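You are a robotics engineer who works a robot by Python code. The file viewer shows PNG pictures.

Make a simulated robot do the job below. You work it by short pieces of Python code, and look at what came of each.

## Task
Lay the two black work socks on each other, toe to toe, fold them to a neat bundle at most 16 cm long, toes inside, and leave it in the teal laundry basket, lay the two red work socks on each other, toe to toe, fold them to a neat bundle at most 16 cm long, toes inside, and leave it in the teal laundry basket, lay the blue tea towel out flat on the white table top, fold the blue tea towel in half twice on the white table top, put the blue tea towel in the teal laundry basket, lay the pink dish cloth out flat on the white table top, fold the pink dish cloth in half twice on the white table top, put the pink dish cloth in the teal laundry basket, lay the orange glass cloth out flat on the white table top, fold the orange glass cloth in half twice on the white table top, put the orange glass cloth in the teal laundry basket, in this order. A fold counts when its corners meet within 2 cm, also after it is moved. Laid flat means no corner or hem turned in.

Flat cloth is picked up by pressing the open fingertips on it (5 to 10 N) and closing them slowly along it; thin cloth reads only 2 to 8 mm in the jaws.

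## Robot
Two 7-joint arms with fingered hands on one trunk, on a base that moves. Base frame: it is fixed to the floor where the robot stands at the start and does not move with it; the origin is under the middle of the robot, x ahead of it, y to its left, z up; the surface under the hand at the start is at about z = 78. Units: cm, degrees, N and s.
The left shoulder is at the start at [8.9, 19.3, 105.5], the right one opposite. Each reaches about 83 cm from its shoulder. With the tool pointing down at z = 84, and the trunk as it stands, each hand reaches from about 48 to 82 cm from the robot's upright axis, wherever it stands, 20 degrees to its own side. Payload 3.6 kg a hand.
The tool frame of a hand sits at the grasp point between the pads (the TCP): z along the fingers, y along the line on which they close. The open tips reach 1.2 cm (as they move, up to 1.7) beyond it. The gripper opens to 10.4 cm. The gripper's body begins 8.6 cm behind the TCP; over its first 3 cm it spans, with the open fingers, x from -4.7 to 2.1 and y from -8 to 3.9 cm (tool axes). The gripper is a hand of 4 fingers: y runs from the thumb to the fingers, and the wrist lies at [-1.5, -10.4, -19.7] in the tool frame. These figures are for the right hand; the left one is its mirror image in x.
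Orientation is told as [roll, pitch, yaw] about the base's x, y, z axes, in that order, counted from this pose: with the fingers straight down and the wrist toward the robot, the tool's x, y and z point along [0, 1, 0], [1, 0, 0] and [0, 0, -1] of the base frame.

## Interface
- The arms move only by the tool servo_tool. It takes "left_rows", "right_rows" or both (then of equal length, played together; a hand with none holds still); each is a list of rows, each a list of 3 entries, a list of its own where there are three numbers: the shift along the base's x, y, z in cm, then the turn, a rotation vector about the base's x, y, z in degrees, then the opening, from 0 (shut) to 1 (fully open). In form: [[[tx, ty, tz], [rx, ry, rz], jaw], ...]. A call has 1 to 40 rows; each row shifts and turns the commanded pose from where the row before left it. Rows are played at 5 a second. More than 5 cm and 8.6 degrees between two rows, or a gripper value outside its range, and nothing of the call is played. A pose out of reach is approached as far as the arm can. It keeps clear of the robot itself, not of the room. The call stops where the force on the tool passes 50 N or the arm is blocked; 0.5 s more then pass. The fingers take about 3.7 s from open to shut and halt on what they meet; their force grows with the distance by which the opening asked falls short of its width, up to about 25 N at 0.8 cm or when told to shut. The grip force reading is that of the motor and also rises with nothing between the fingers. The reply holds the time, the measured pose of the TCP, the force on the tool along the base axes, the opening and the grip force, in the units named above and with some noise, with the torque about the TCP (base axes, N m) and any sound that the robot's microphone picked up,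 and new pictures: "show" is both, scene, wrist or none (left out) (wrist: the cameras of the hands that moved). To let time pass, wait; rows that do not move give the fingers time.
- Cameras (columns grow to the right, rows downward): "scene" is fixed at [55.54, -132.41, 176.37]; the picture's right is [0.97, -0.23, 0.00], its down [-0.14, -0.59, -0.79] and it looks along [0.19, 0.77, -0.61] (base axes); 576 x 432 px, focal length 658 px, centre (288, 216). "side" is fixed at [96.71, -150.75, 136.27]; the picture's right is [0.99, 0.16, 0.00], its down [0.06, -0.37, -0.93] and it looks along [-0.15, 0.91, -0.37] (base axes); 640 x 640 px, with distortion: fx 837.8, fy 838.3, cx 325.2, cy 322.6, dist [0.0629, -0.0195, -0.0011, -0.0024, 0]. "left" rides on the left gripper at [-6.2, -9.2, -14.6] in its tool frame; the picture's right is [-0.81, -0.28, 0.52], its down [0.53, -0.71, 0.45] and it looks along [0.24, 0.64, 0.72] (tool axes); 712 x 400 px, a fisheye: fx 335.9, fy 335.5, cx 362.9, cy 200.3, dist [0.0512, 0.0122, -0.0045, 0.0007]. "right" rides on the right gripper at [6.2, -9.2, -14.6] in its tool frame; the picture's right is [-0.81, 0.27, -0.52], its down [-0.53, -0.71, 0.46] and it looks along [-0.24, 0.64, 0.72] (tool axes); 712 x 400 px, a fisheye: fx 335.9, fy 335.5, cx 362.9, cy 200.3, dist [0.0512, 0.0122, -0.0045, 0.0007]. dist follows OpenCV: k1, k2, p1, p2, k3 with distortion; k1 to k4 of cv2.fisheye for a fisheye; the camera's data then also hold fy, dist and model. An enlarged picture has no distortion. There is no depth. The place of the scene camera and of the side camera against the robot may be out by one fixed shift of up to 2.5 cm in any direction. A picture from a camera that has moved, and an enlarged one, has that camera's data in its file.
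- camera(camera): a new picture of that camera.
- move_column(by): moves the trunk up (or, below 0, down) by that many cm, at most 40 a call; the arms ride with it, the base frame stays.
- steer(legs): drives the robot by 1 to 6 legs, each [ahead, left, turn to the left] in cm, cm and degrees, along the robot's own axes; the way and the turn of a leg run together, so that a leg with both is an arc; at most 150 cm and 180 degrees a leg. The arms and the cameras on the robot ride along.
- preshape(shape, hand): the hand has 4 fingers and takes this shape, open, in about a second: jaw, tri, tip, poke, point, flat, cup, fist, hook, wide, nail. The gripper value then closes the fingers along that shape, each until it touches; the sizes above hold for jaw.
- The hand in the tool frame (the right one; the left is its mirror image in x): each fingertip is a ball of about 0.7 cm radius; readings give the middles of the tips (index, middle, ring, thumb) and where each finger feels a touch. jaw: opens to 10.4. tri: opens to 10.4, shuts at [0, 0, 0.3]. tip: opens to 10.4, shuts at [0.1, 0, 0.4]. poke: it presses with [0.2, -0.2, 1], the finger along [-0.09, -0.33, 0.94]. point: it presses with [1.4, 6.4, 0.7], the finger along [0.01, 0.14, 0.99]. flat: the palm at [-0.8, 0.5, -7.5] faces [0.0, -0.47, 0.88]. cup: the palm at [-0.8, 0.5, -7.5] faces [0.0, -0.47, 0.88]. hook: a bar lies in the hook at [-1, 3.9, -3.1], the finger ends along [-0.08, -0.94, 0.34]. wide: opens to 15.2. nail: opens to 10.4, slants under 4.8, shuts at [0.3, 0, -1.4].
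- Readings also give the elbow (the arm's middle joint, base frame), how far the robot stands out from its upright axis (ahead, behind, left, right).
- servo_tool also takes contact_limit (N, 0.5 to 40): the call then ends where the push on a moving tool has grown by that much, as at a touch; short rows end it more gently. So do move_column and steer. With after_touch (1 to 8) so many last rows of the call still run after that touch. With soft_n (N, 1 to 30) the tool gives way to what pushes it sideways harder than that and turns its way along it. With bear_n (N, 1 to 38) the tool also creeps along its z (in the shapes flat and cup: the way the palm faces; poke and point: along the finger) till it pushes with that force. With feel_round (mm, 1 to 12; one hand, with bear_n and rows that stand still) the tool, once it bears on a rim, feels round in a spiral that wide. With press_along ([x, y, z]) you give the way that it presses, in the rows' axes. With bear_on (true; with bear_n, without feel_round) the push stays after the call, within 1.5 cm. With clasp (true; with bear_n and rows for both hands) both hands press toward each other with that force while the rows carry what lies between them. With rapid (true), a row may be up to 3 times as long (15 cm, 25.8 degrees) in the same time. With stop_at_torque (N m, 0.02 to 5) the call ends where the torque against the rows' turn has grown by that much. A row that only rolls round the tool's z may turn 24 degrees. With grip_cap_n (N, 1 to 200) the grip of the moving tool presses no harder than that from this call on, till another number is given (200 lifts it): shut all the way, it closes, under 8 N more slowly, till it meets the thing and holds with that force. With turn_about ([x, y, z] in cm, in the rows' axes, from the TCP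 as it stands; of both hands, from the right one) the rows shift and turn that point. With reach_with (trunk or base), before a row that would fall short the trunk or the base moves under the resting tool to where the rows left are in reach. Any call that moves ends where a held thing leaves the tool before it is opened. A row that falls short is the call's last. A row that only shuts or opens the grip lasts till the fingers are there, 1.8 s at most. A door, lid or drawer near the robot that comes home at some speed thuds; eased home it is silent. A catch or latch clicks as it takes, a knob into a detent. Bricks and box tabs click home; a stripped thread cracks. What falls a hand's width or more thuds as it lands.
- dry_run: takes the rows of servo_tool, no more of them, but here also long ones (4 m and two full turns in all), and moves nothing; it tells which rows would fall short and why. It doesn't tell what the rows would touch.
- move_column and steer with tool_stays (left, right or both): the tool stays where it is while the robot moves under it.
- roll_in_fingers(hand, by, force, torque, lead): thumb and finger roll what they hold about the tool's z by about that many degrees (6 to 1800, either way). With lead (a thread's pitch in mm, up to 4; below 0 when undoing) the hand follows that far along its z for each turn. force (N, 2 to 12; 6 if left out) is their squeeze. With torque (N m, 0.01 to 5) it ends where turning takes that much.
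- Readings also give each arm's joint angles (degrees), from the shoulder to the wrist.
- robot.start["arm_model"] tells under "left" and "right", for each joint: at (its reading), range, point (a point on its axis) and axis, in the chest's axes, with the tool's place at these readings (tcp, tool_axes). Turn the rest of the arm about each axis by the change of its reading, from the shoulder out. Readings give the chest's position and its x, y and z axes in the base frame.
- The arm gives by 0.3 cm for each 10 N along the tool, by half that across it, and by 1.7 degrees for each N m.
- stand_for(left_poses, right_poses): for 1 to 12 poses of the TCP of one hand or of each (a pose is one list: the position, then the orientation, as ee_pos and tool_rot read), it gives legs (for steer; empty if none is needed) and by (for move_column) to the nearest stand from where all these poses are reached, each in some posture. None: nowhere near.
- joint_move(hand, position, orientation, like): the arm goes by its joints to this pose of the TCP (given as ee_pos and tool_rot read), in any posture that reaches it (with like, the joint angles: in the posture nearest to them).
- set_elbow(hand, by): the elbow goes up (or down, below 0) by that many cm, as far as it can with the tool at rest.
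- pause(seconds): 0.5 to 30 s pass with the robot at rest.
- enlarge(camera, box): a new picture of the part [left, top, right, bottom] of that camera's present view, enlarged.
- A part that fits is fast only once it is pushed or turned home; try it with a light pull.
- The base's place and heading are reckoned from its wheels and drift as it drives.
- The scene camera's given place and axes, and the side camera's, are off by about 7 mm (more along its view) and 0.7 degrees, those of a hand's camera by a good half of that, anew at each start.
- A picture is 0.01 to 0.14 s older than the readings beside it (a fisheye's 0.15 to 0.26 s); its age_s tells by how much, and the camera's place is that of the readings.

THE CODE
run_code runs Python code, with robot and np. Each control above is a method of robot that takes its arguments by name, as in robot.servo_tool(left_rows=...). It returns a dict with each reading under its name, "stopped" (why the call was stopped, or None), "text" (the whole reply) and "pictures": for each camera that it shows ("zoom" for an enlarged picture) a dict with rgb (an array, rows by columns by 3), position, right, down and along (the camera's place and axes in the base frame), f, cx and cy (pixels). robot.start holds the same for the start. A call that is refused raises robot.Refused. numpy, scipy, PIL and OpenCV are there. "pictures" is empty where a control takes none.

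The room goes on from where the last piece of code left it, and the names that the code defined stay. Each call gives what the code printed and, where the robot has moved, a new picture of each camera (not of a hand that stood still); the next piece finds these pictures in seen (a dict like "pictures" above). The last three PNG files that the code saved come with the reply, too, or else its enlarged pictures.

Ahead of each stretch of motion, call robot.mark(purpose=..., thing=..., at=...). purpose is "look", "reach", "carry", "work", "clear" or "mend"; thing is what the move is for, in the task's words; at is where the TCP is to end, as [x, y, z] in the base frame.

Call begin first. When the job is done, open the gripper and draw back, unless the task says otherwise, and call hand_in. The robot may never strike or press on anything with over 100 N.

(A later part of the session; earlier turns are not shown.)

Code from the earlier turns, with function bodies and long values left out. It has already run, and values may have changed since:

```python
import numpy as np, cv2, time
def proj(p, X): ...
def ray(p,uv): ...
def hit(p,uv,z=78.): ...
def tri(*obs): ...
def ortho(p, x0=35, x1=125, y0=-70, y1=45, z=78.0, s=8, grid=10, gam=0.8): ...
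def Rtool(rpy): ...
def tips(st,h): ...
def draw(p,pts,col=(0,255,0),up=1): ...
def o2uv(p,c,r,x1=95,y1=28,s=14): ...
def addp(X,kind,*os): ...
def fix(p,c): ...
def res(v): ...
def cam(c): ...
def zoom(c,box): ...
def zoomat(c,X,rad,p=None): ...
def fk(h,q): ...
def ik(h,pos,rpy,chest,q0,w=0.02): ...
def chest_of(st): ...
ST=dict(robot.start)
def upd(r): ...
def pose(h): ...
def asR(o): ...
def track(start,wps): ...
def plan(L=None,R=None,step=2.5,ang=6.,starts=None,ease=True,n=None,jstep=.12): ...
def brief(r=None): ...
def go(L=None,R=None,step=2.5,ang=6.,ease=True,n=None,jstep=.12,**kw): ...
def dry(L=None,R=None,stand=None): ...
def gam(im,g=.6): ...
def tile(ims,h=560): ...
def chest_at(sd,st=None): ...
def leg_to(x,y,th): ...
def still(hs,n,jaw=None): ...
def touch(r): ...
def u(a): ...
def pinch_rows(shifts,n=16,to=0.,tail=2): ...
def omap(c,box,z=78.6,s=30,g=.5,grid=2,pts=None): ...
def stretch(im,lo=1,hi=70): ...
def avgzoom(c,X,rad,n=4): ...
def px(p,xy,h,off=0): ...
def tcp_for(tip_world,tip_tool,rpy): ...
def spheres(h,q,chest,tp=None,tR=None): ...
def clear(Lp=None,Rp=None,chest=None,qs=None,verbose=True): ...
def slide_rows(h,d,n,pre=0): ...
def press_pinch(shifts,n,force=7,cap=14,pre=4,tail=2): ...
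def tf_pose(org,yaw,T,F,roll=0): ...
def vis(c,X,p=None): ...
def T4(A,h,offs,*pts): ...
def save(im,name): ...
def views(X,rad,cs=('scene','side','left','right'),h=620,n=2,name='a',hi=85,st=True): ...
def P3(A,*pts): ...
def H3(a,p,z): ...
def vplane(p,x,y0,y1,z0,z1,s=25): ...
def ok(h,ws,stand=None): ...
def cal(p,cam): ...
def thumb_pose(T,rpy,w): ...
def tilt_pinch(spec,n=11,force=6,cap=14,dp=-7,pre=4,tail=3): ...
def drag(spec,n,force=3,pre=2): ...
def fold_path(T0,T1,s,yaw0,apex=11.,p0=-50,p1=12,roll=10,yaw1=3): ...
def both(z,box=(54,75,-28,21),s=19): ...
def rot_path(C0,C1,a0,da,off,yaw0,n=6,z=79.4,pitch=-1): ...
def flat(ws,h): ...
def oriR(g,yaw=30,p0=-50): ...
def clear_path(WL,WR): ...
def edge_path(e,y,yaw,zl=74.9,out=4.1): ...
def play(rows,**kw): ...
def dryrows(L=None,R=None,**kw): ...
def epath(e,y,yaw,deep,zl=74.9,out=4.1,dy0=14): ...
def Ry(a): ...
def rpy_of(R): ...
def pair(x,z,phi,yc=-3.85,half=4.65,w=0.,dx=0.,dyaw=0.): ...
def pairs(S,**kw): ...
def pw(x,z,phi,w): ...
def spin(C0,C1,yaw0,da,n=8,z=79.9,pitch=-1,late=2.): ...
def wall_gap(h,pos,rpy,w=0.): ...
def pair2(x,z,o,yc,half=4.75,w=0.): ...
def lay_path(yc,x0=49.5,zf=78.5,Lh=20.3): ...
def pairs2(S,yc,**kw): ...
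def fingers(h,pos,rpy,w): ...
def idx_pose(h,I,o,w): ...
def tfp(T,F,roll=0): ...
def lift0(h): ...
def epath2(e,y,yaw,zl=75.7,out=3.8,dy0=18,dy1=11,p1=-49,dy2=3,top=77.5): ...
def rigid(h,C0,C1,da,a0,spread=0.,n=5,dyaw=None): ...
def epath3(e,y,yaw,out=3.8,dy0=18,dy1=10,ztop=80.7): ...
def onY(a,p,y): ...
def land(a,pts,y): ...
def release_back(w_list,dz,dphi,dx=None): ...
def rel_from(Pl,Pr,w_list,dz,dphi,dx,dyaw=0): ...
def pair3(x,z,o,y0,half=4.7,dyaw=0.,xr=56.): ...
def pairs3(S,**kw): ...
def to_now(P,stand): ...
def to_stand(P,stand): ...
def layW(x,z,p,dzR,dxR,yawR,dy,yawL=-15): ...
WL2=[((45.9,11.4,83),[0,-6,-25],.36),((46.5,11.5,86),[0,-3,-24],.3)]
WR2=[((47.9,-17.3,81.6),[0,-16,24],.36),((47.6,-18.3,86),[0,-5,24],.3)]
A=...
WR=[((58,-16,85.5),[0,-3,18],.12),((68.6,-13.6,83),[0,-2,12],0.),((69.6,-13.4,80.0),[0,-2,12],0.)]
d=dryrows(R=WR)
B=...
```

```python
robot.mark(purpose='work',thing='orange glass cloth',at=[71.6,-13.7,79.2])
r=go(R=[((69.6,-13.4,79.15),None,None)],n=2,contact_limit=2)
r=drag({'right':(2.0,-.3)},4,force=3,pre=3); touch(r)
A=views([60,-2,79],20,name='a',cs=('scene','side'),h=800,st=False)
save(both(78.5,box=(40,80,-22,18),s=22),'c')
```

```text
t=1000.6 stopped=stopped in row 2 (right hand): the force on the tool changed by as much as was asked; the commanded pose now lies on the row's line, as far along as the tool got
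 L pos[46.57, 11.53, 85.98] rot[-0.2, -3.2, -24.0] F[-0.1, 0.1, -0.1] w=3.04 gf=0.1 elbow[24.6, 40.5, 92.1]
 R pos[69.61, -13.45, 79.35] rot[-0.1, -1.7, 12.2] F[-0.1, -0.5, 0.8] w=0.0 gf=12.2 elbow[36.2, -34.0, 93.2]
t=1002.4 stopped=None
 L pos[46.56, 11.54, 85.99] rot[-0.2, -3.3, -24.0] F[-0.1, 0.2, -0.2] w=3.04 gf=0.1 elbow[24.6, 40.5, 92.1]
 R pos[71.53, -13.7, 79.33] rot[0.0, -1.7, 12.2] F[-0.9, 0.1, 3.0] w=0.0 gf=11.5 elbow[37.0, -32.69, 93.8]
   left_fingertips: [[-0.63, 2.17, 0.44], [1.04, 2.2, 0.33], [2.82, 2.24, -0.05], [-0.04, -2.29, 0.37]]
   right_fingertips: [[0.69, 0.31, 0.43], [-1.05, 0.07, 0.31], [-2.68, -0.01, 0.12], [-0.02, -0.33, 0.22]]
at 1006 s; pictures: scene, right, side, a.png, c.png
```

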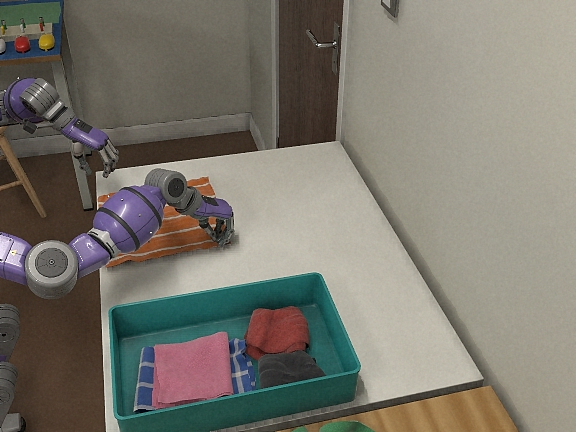

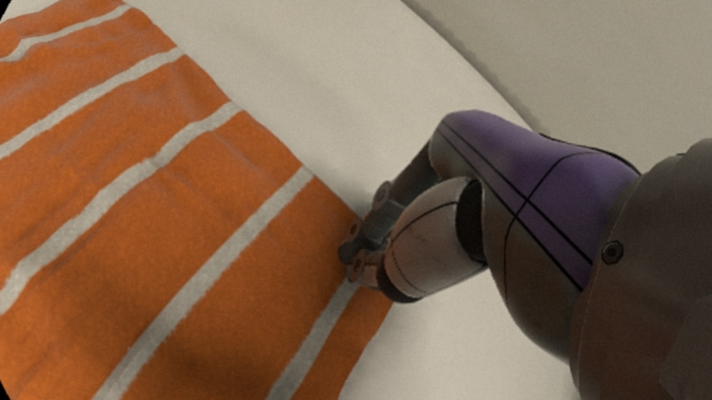

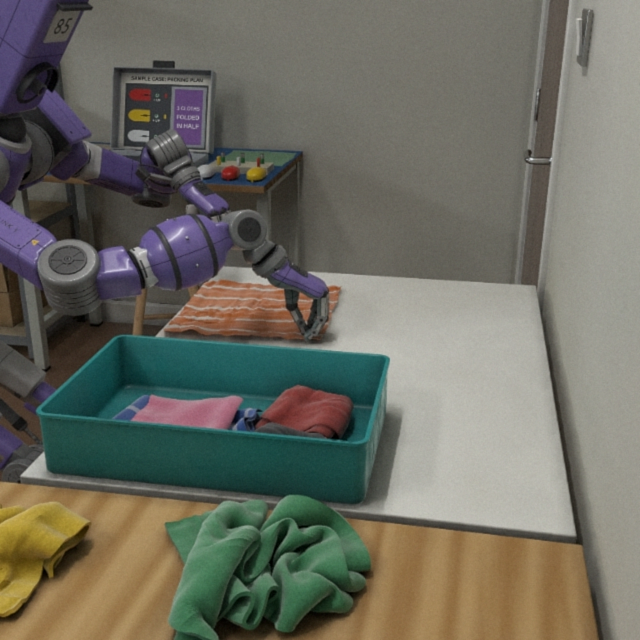

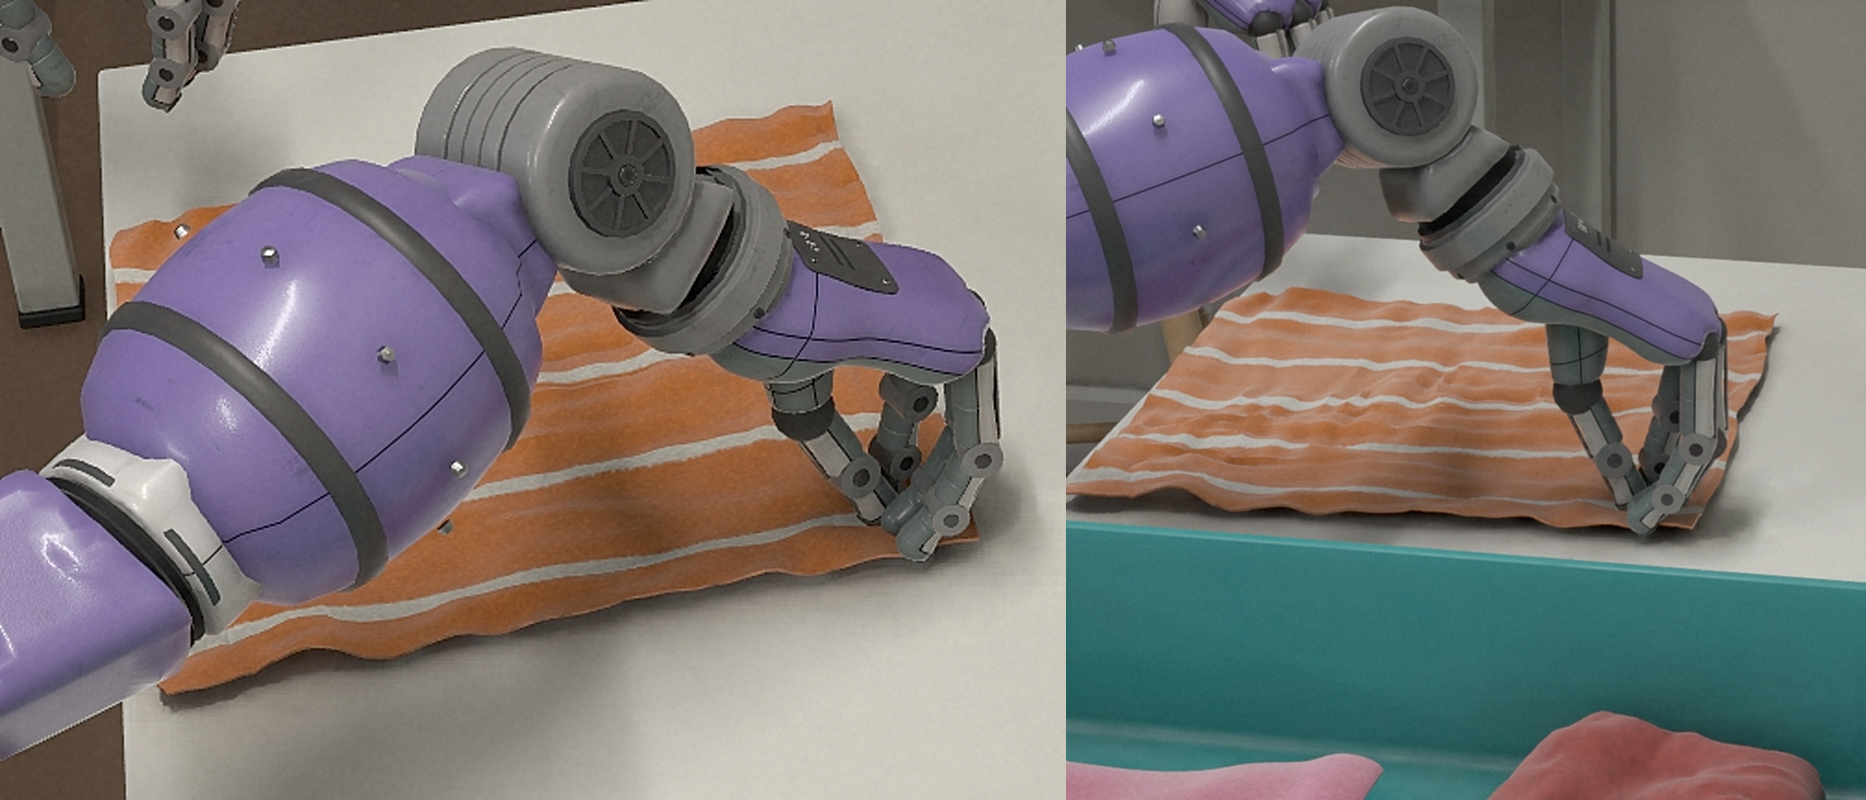

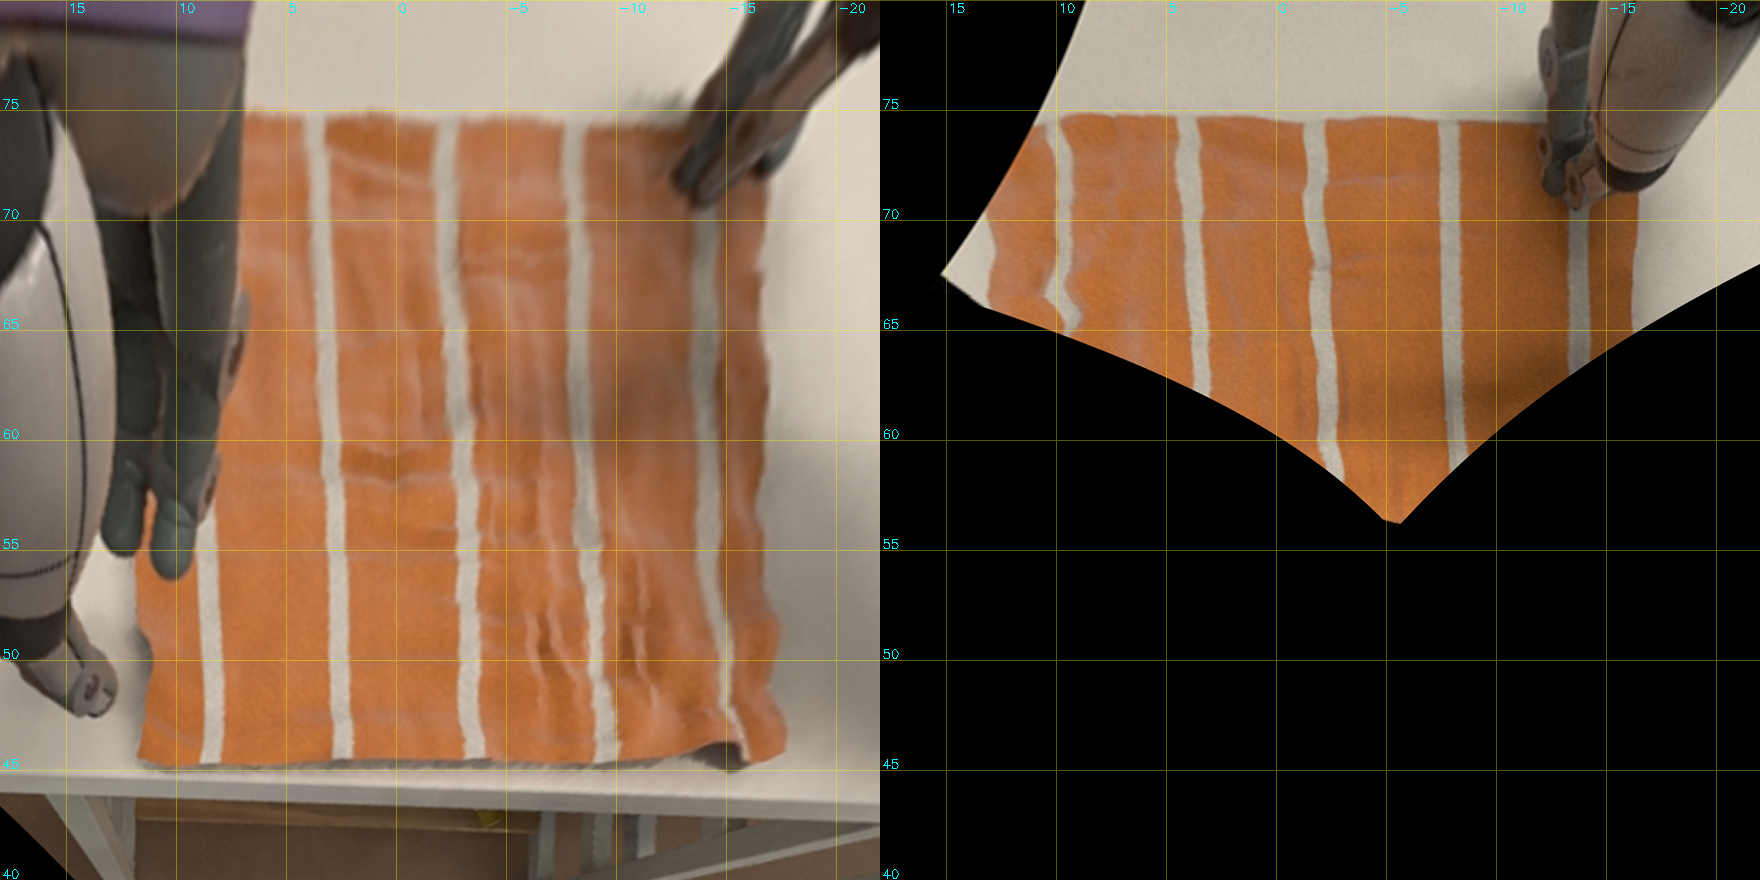

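```python
WR=[((71.3,-13.7,81.6),[0,-2,13],0.),((62,-14,85),[0,-2,16],0.),((50.6,-14.3,84.5),[0,-2,20],0.)]
WL=[((46.8,11.4,86),[0,-3,-24],.25),((48.6,10.2,85.6),[0,-2,-22],.08),((50.2,8.8,84.5),[0,-2,-20],0.)]
d=dryrows(L=WL,R=WR); print(d)
if 'every row' in d:
    robot.mark(purpose='clear',thing='orange glass cloth',at=[50.6,-14.3,84.5])
    r=go(L=WL,R=WR,step=2.5); upd(robot.pause(seconds=1.5))
    A=views([60,-2,79],20,name='a',cs=('scene','side'),h=800,st=False)
    save(both(78.5,box=(40,80,-22,18),s=22),'c')
```

```text
N=11 every row is in reach
t=1010.4 stopped=None
 L pos[50.18, 8.75, 84.49] rot[-0.1, -2.0, -20.2] F[-0.1, 0.2, 0.0] w=0.0 gf=3.9 elbow[28.3, 36.6, 90.3]
 R pos[50.63, -14.32, 84.39] rot[-0.3, -2.2, 19.6] F[0.2, -0.4, 0.5] w=0.0 gf=3.0 elbow[29.0, -43.6, 92.9]
at 1012 s; pictures: scene, right, left, side, a.png, c.png
```

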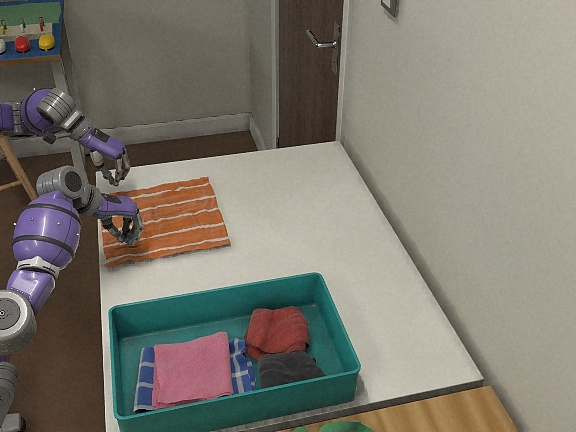

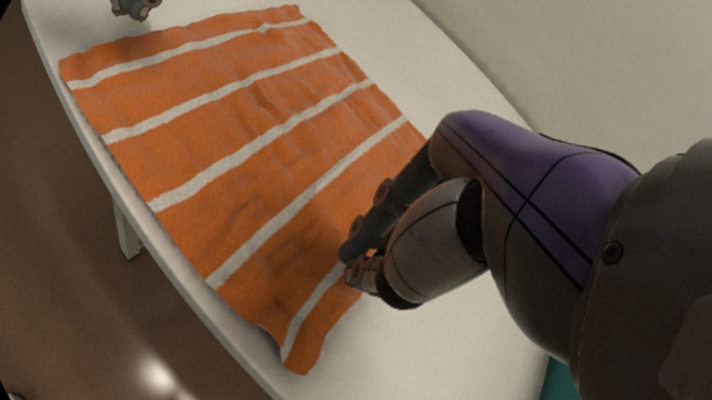

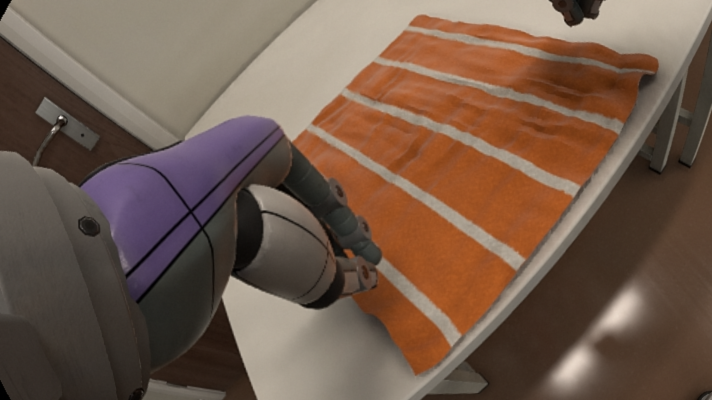

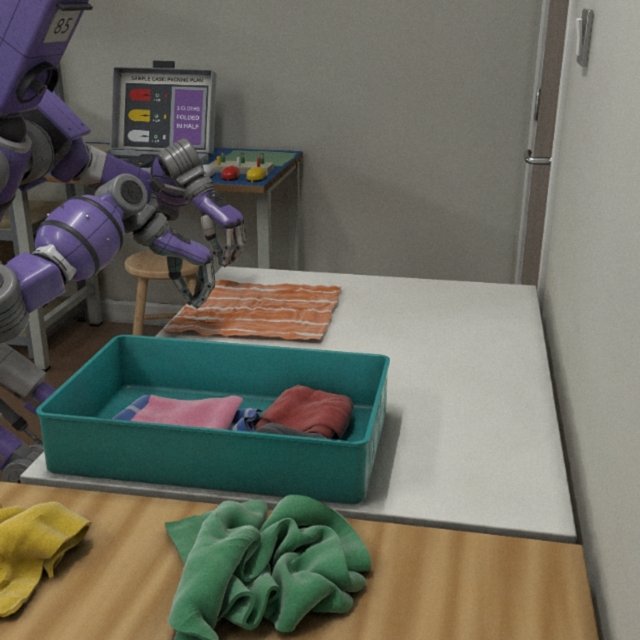

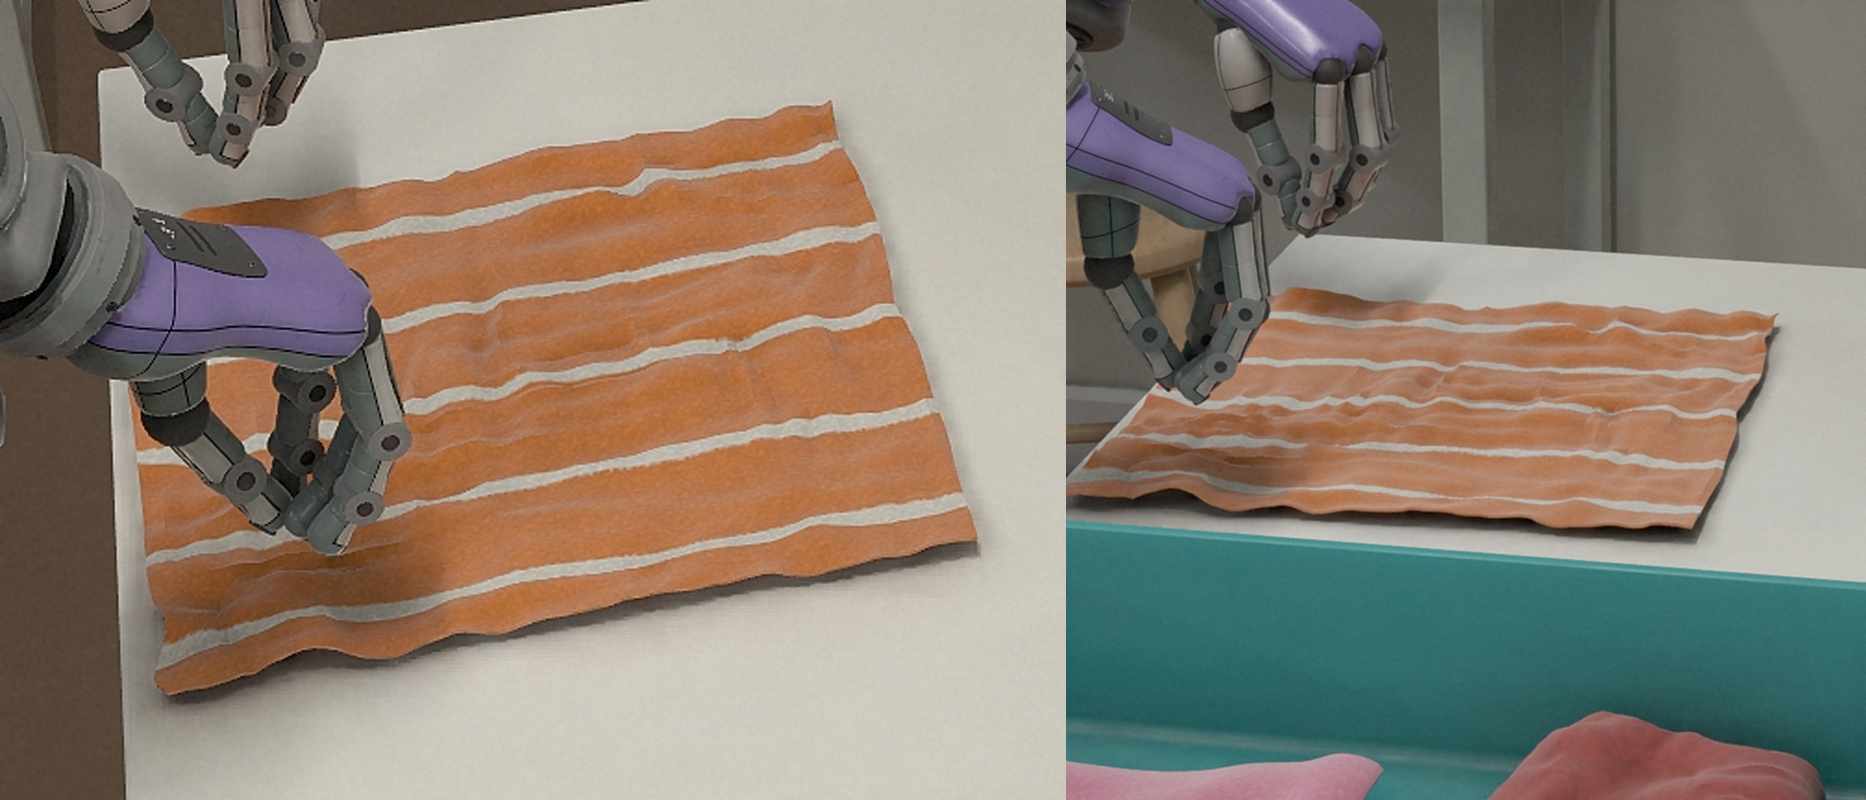

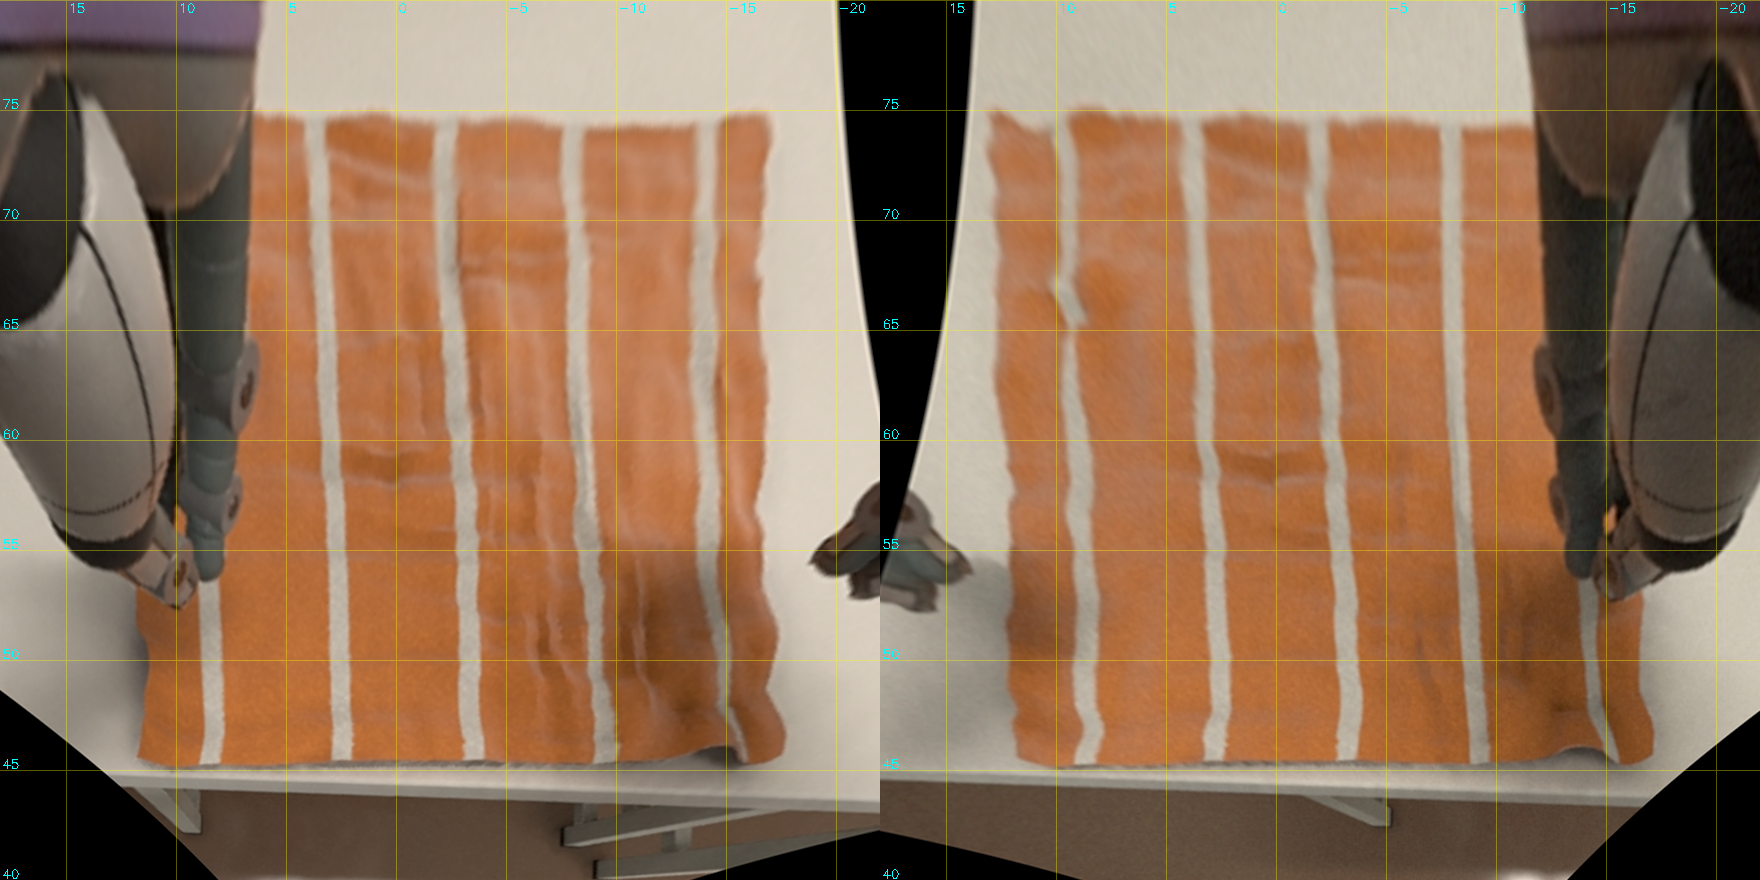

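```python
im1=both(78.05,box=(40,48,-20,16),s=25); im2=both(75.9,box=(40,48,-20,16),s=25)
save(np.vstack([im1,im2]),'a')
for c in ('left','right','scene'):
    p=cam(c); print(c,np.round(p['position'],1))
    for z in (78.05,75.9):
        im=ortho(p,40,48,-24,20,z=z,s=20,grid=1000,gam=1.).astype(float).mean(2)
        out=[]
        for y in (17,14,8,0,-8,-14,-19,-22):
            col=im[:,int((20-y)*20)-6:int((20-y)*20)+6].mean(1); g=np.gradient(cv2.GaussianBlur(col[:,None],(1,5),0)[:,0])
            ks=[k for k in range(2,len(g)-2) if g[k]<-1.8 and g[k]==g[k-2:k+3].min()]
            out.append((y,[round(48-k/20,2) for k in ks]))
        print(z,out)
```

```text
left [39.   6.2 98.6]
78.05 [(17, [47.85]), (14, [45.55, 45.4]), (8, [47.6, 45.45, 44.75, 44.25, 40.15]), (0, [47.4, 45.65, 44.5, 43.95]), (-8, [44.2, 43.65]), (-14, [44.0, 43.45, 42.55, 40.3]), (-19, [43.8, 43.3, 41.5]), (-22, [43.7, 43.2, 42.2])]
75.9 [(17, [47.85]), (14, [45.55]), (8, [46.7, 45.35, 44.75]), (0, [47.35, 46.3, 45.05, 44.5]), (-8, [44.8, 44.2]), (-14, [44.6, 44.0, 42.55, 40.3]), (-19, [46.25, 44.4, 43.85, 43.4, 41.05]), (-22, [44.3, 43.7, 41.85])]
right [ 39.4 -11.5  98.5]
78.05 [(17, [45.1, 44.65, 41.95]), (14, [45.0, 44.55, 41.3]), (8, [44.75, 44.35]), (0, [47.35, 45.6, 44.45, 44.05]), (-8, [44.2, 43.75]), (-14, [46.2, 43.95, 43.55, 40.75]), (-19, [45.4, 45.25]), (-22, [47.7])]
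75.9 [(17, [45.55, 45.1, 41.55]), (14, [45.45, 45.0, 40.8]), (8, [46.0, 45.25, 44.75]), (0, [46.3, 44.95, 44.45]), (-8, [44.65, 44.2]), (-14, [46.9, 44.45, 43.95, 40.85, 40.45]), (-19, [45.25]), (-22, [47.8])]
scene [  56.3 -133.3  178.2]
78.05 [(17, [44.05, 43.25, 42.5, 40.95]), (14, [45.35, 43.95, 43.45, 42.95, 42.15, 40.9, 40.15]), (8, [46.75, 45.5, 45.0, 42.35, 42.1, 41.5, 41.15, 40.45]), (0, [47.55, 45.45, 43.95]), (-8, [47.75, 47.5, 46.45, 45.15, 44.55, 43.9]), (-14, [47.5, 46.65, 45.95, 45.05, 43.75]), (-19, [43.75]), (-22, [43.7])]
75.9 [(17, [45.95, 45.2, 43.65, 43.15, 42.65, 41.85, 40.6]), (14, [47.9, 45.4, 43.4, 42.55, 42.05, 41.8, 40.15]), (8, [46.15, 43.95, 41.2, 40.6]), (0, [46.4, 45.75, 44.85, 43.6]), (-8, [45.0, 44.45, 43.6]), (-14, [44.9, 43.5]), (-19, [43.45]), (-22, [43.4])]
at 1012 s; pictures: a.png
```

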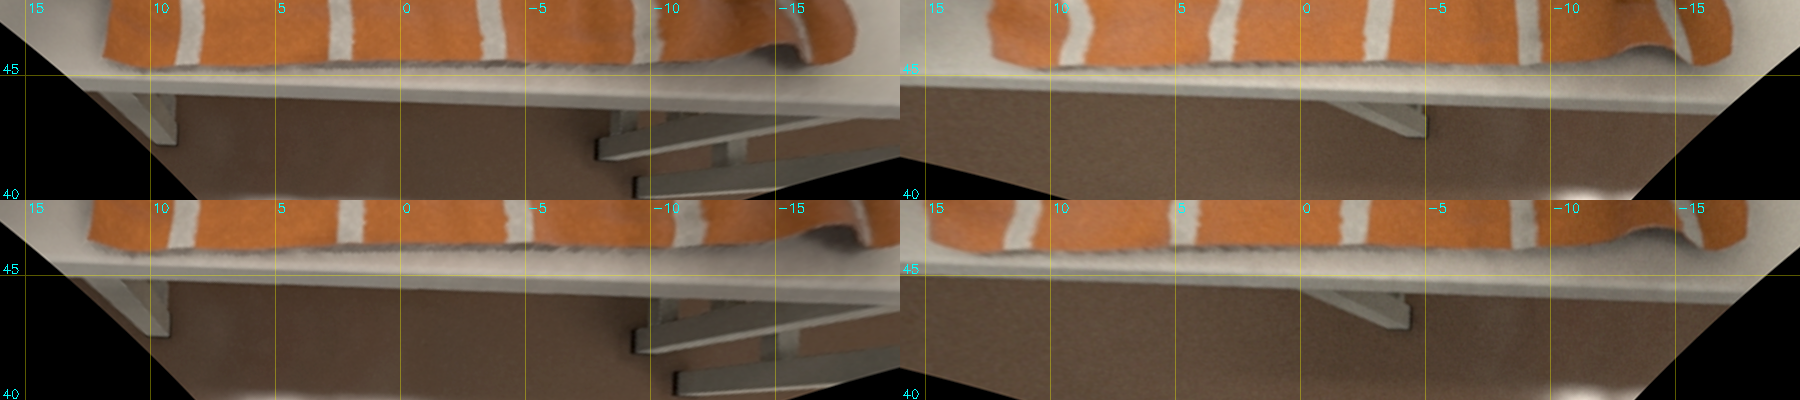

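```python
E=lambda y:44.47+.0345*y
robot.mark(purpose='work',thing='orange glass cloth',at=[47.3,-2.7,79.3])
r=go(L=[((50.2,8.8,80.2),None,None)],R=[((50.6,-14.3,80.2),None,None)],step=1.6)
r=go(L=[((50.2,8.8,79.25),None,None)],R=[((50.6,-14.3,79.25),None,None)],n=2,contact_limit=2)
r=drag({'left':(-2.8,.2),'right':(-3.65,-.3)},6,force=3,pre=3); touch(r)
save(both(78.4,box=(39,79,-22,18),s=22),'c')
A=views([46,-2,78],17,name='a',cs=('scene','side'),h=800,st=False)
```

```text
t=1013.2 stopped=None
 L pos[50.23, 8.8, 80.19] rot[-0.1, -2.0, -20.2] F[0.0, 0.3, 0.0] w=0.0 gf=2.6 elbow[26.3, 37.0, 88.6]
 R pos[50.66, -14.33, 80.2] rot[-0.3, -2.1, 19.6] F[0.1, -0.4, 0.4] w=0.0 gf=3.1 elbow[27.5, -43.8, 91.2]
t=1014.1 stopped=None
 L pos[50.22, 8.78, 79.29] rot[-0.1, -2.0, -20.2] F[-0.1, 0.2, -0.1] w=0.0 gf=9.2 elbow[26.0, 37.0, 88.2]
 R pos[50.59, -14.28, 79.33] rot[-0.3, -2.1, 19.6] F[0.1, -0.1, 1.3] w=0.0 gf=11.8 elbow[27.3, -44.0, 91.2]
t=1016.4 stopped=None
 L pos[47.47, 8.98, 79.2] rot[-0.2, -2.2, -20.1] F[0.7, -0.1, 3.7] w=0.0 gf=11.9 elbow[24.5, 38.0, 88.2]
 R pos[46.88, -14.58, 79.27] rot[-0.3, -2.2, 19.7] F[0.7, -0.4, 3.0] w=0.0 gf=12.5 elbow[25.5, -45.2, 91.1]
   left_fingertips: [[-0.6, 0.46, 0.36], [1.11, 0.41, 0.31], [2.8, 0.01, -0.04], [0.14, -0.22, 0.08]]
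   right_fingertips: [[0.71, 0.22, 0.39], [-1.11, 0.13, 0.25], [-2.66, 0.01, 0.16], [-0.12, -0.21, 0.2]]
at 1016 s; pictures: scene, right, left, side, c.png, a.png
```

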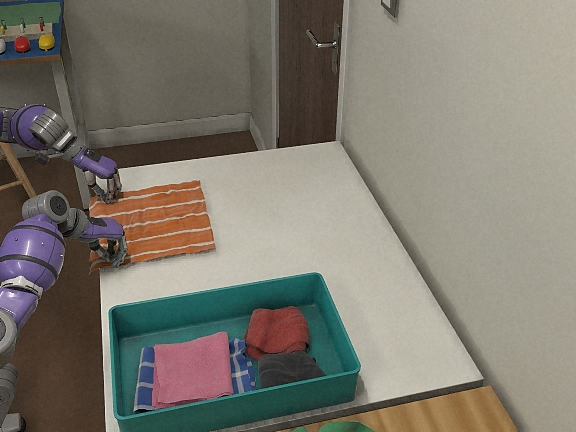

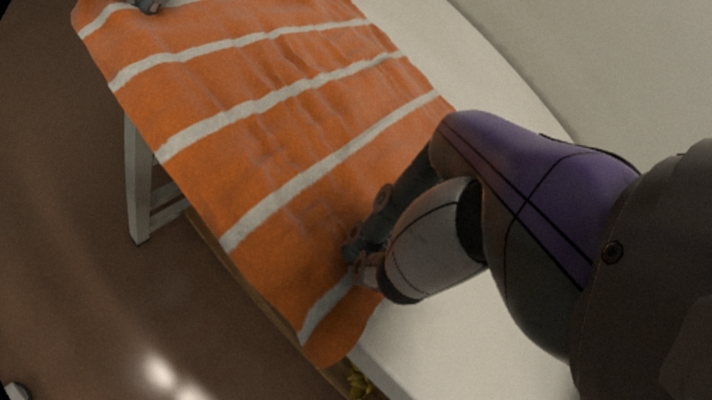

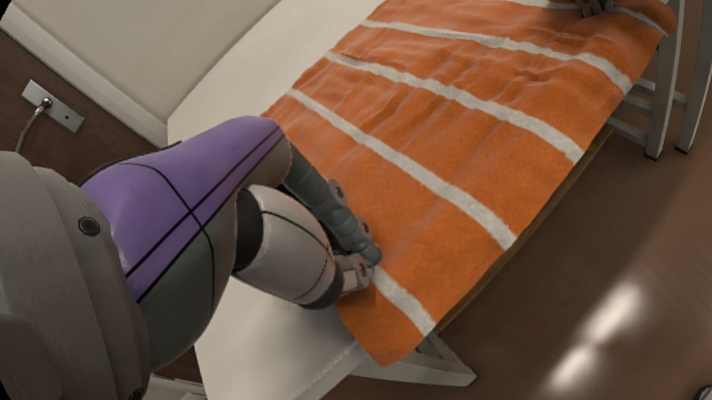

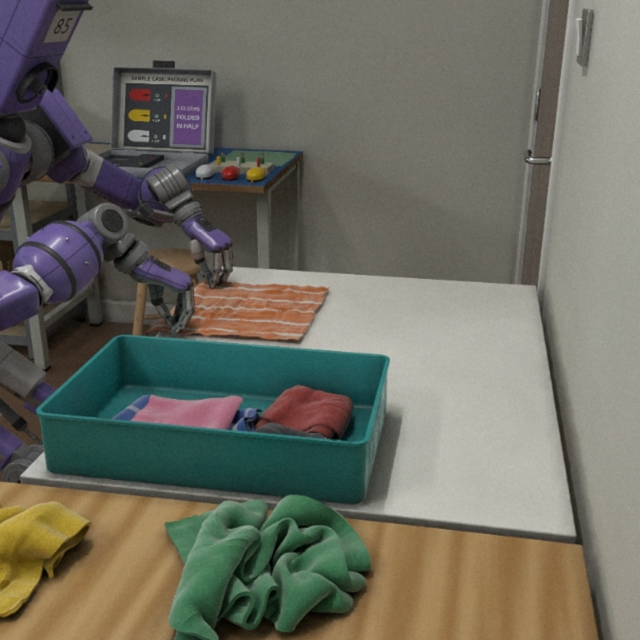

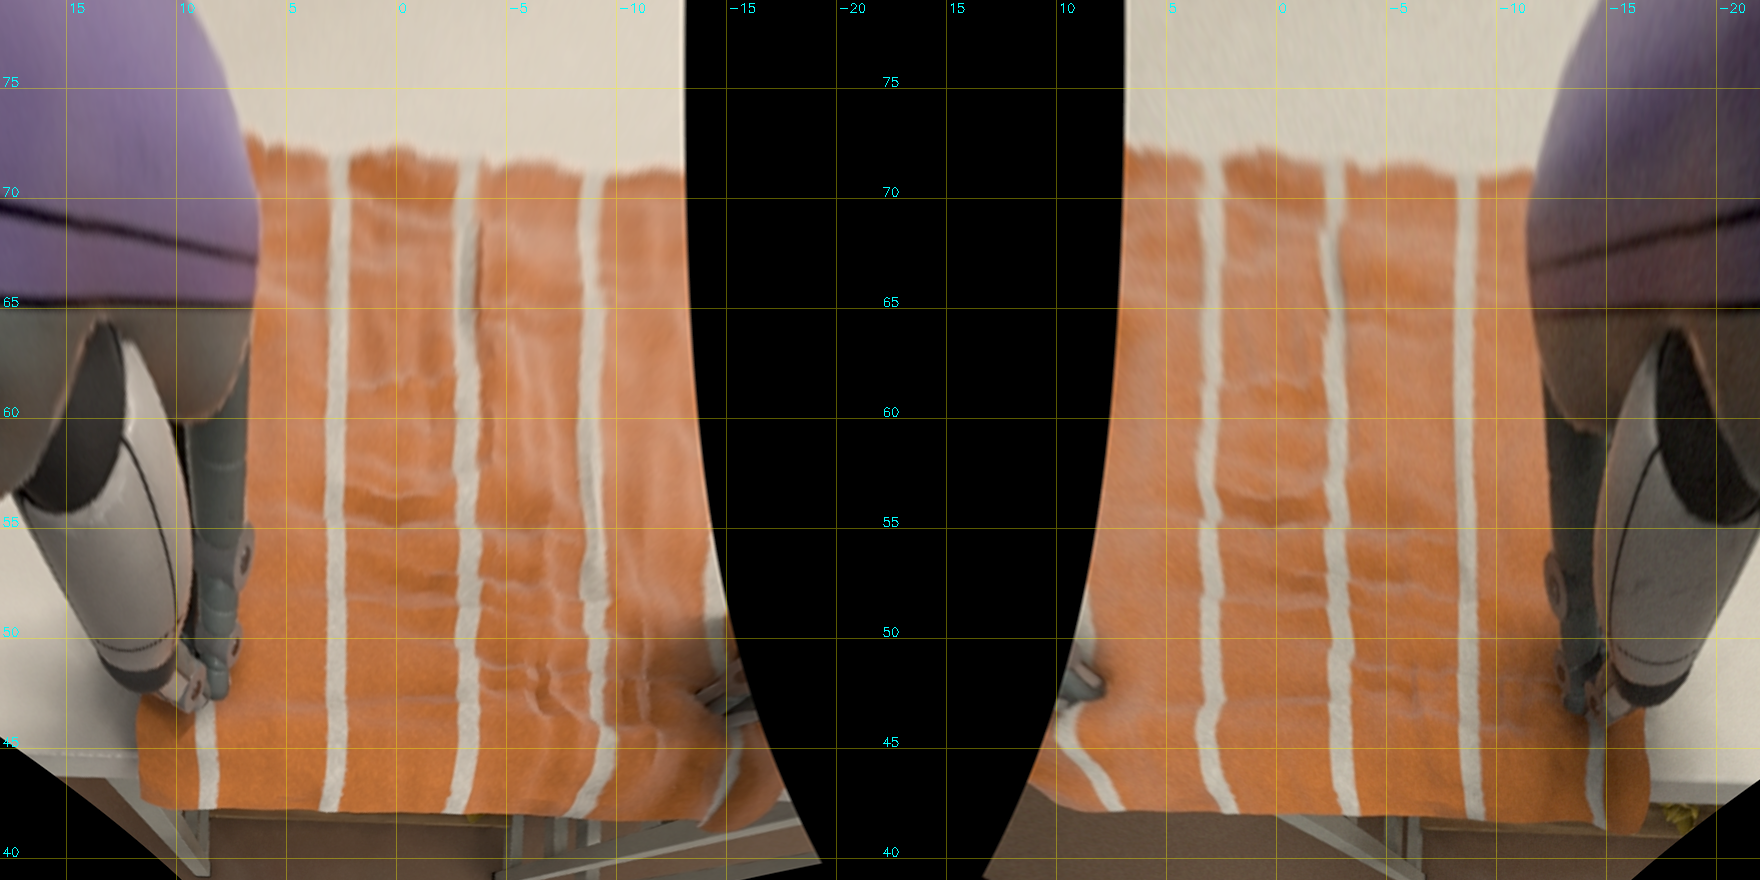

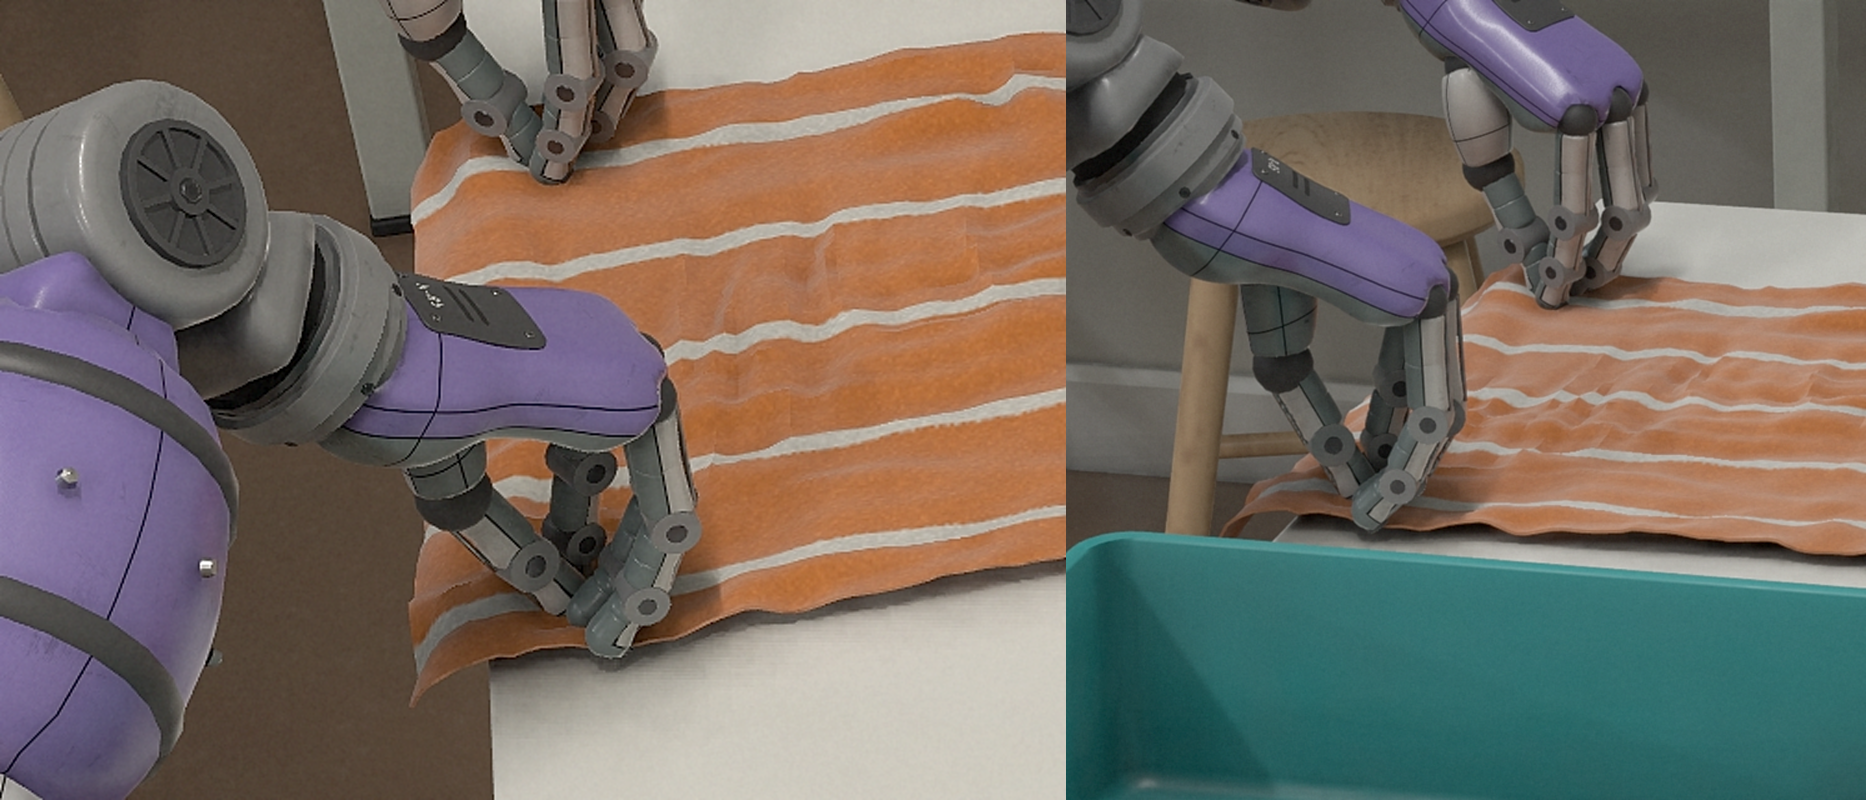

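```python
yL,yR=9.0,-14.3; eL,eR=E(yL),E(yR)
def pre_edge(h,e,y,yaw):
    s=np.sign(yaw); p=np.array(ST[h+'_ee_pos'])
    return [(p+[-.3,0,2.0],[0,-5,s*23],0.),thumb_pose((e-2.6,y-s*.9,81.6),[0,-25,yaw+s*12],2.8)]
WL=pre_edge('left',eL,yL,-28)+epath3(eL,yL,-28,out=4.1,dy0=18,dy1=10,ztop=80.6)
WR=pre_edge('right',eR,yR,28)+epath3(eR,yR,28,out=4.3,dy0=19,dy1=11,ztop=80.6)
print(dryrows(L=WL,R=WR,step=1.8,ang=6,jstep=.1)); clear_path(WL,WR)
for a,b in zip(WL,WR): print(fingers('left',a[0],a[1],a[2]*10.45)[[0,2,3]].tolist(),fingers('right',b[0],b[1],b[2]*10.45)[[0,2,3]].tolist())
```

```text
N=18 left hand would fall short: row 5, 6 (row 5: joint 4 at its end (1 is at the shoulder); short by 0.7 cm and 3.0 degrees; another posture of the arm reaches the last pose; with reach_with the robot looks for a place from which the rows are in reach) | right hand would fall short: row 5, 6, 7 (row 5: joint 4 at its end (1 is at the shoulder); short by 1.1 cm and 5.0 degrees; another posture of the arm reaches the last pose; with reach_with the robot looks for a place from which the rows are in reach)
(14.5, 'cam', 'cam') (15.1, 'fingers', 'fingers') (15.1, 'fingers', 'fingers') (15.8, 'fingers', 'fingers') (16.3, 'fingers', 'fingers') (16.2, 'fingers', 'fingers') (16.7, 'fingers', 'fingers') (17.1, 'fingers', 'fingers') (17.0, 'fingers', 'fingers') (17.1, 'fingers', 'fingers') 
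[[47.6, 8.1, 80.9], [49.0, 11.2, 81.3], [46.5, 9.3, 80.8]] [[47.0, -13.7, 80.9], [48.4, -16.8, 81.3], [45.9, -14.9, 80.9]]
[[44.8, 6.9, 83.3], [46.9, 9.5, 83.7], [42.2, 9.9, 81.6]] [[44.0, -12.2, 83.3], [46.1, -14.8, 83.7], [41.3, -15.2, 81.6]]
[[43.6, 6.1, 82.4], [45.9, 8.6, 82.8], [40.7, 10.0, 78.4]] [[42.5, -11.4, 82.4], [44.8, -13.8, 82.8], [39.7, -15.3, 78.4]]
[[44.7, 5.8, 81.1], [46.5, 8.6, 81.4], [40.9, 9.5, 75.3]] [[43.6, -11.0, 81.1], [45.5, -13.8, 81.4], [39.9, -14.8, 75.3]]
[[46.6, 5.7, 80.6], [48.1, 8.8, 80.9], [42.4, 9.0, 73.9]] [[45.8, -11.0, 80.6], [47.3, -14.1, 80.9], [41.6, -14.3, 73.9]]
[[49.4, 6.0, 80.6], [50.8, 9.0, 80.9], [45.0, 9.0, 73.9]] [[48.6, -11.3, 80.6], [50.0, -14.3, 80.9], [44.2, -14.3, 73.9]]
[[48.8, 6.2, 80.8], [50.1, 9.3, 81.1], [44.9, 9.0, 74.8]] [[48.0, -11.5, 80.8], [49.3, -14.6, 81.1], [44.1, -14.3, 74.8]]
[[48.0, 6.3, 80.8], [49.3, 9.4, 81.2], [44.2, 9.0, 75.1]] [[47.2, -11.6, 80.8], [48.5, -14.7, 81.2], [43.4, -14.3, 75.1]]
[[47.2, 6.5, 81.1], [48.6, 9.6, 81.4], [43.8, 9.0, 75.8]] [[46.4, -11.8, 81.1], [47.8, -14.9, 81.4], [43.0, -14.3, 75.8]]
[[46.7, 6.8, 81.8], [48.1, 9.8, 82.1], [43.8, 9.0, 77.2]] [[45.9, -12.1, 81.8], [47.3, -15.1, 82.1], [43.0, -14.3, 77.2]]
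at 1016 s; pictures: scene, side
```

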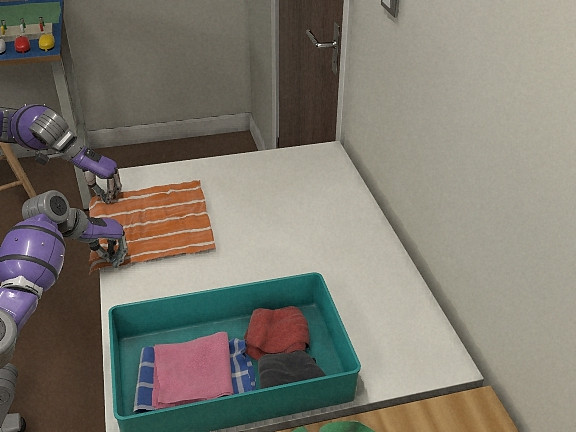

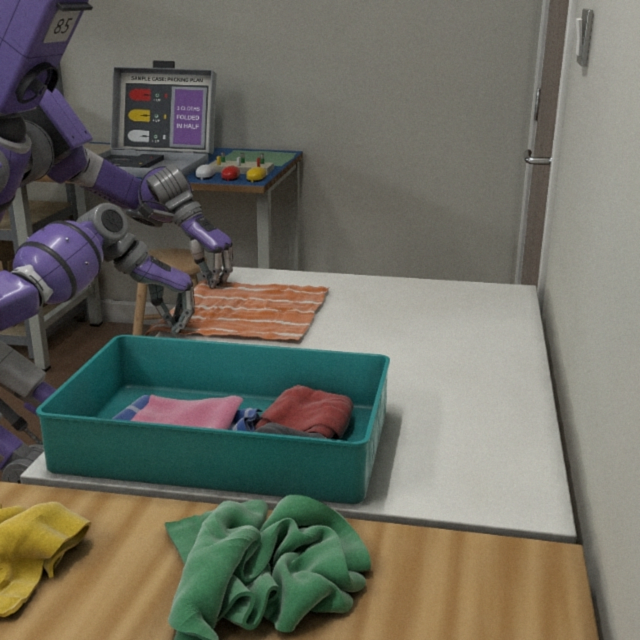

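```python
def pre_edge(h,e,y,yaw,dy=19):
    s=np.sign(yaw); p=np.array(ST[h+'_ee_pos'])
    return [(p+[-.1,0,2.0],[0,-4,s*27],0.),thumb_pose((e-2.0,y-s*.9,81.4),[0,-22,yaw+s*dy],3.2)]
for dy in (16,19,22):
    WL=pre_edge('left',eL,yL,-28,dy)+epath3(eL,yL,-28,out=4.1,dy0=dy+1,dy1=11,ztop=80.6)
    WR=pre_edge('right',eR,yR,28,dy+2)+epath3(eR,yR,28,out=4.3,dy0=dy+3,dy1=13,ztop=80.6)
    d=dryrows(L=WL,R=WR,step=1.5,ang=6,jstep=.1); print(dy,d[:400])
    if 'every row' in d: break
```

```text
16 N=19 every row is in reach
at 1016 s; pictures: scene, side
```

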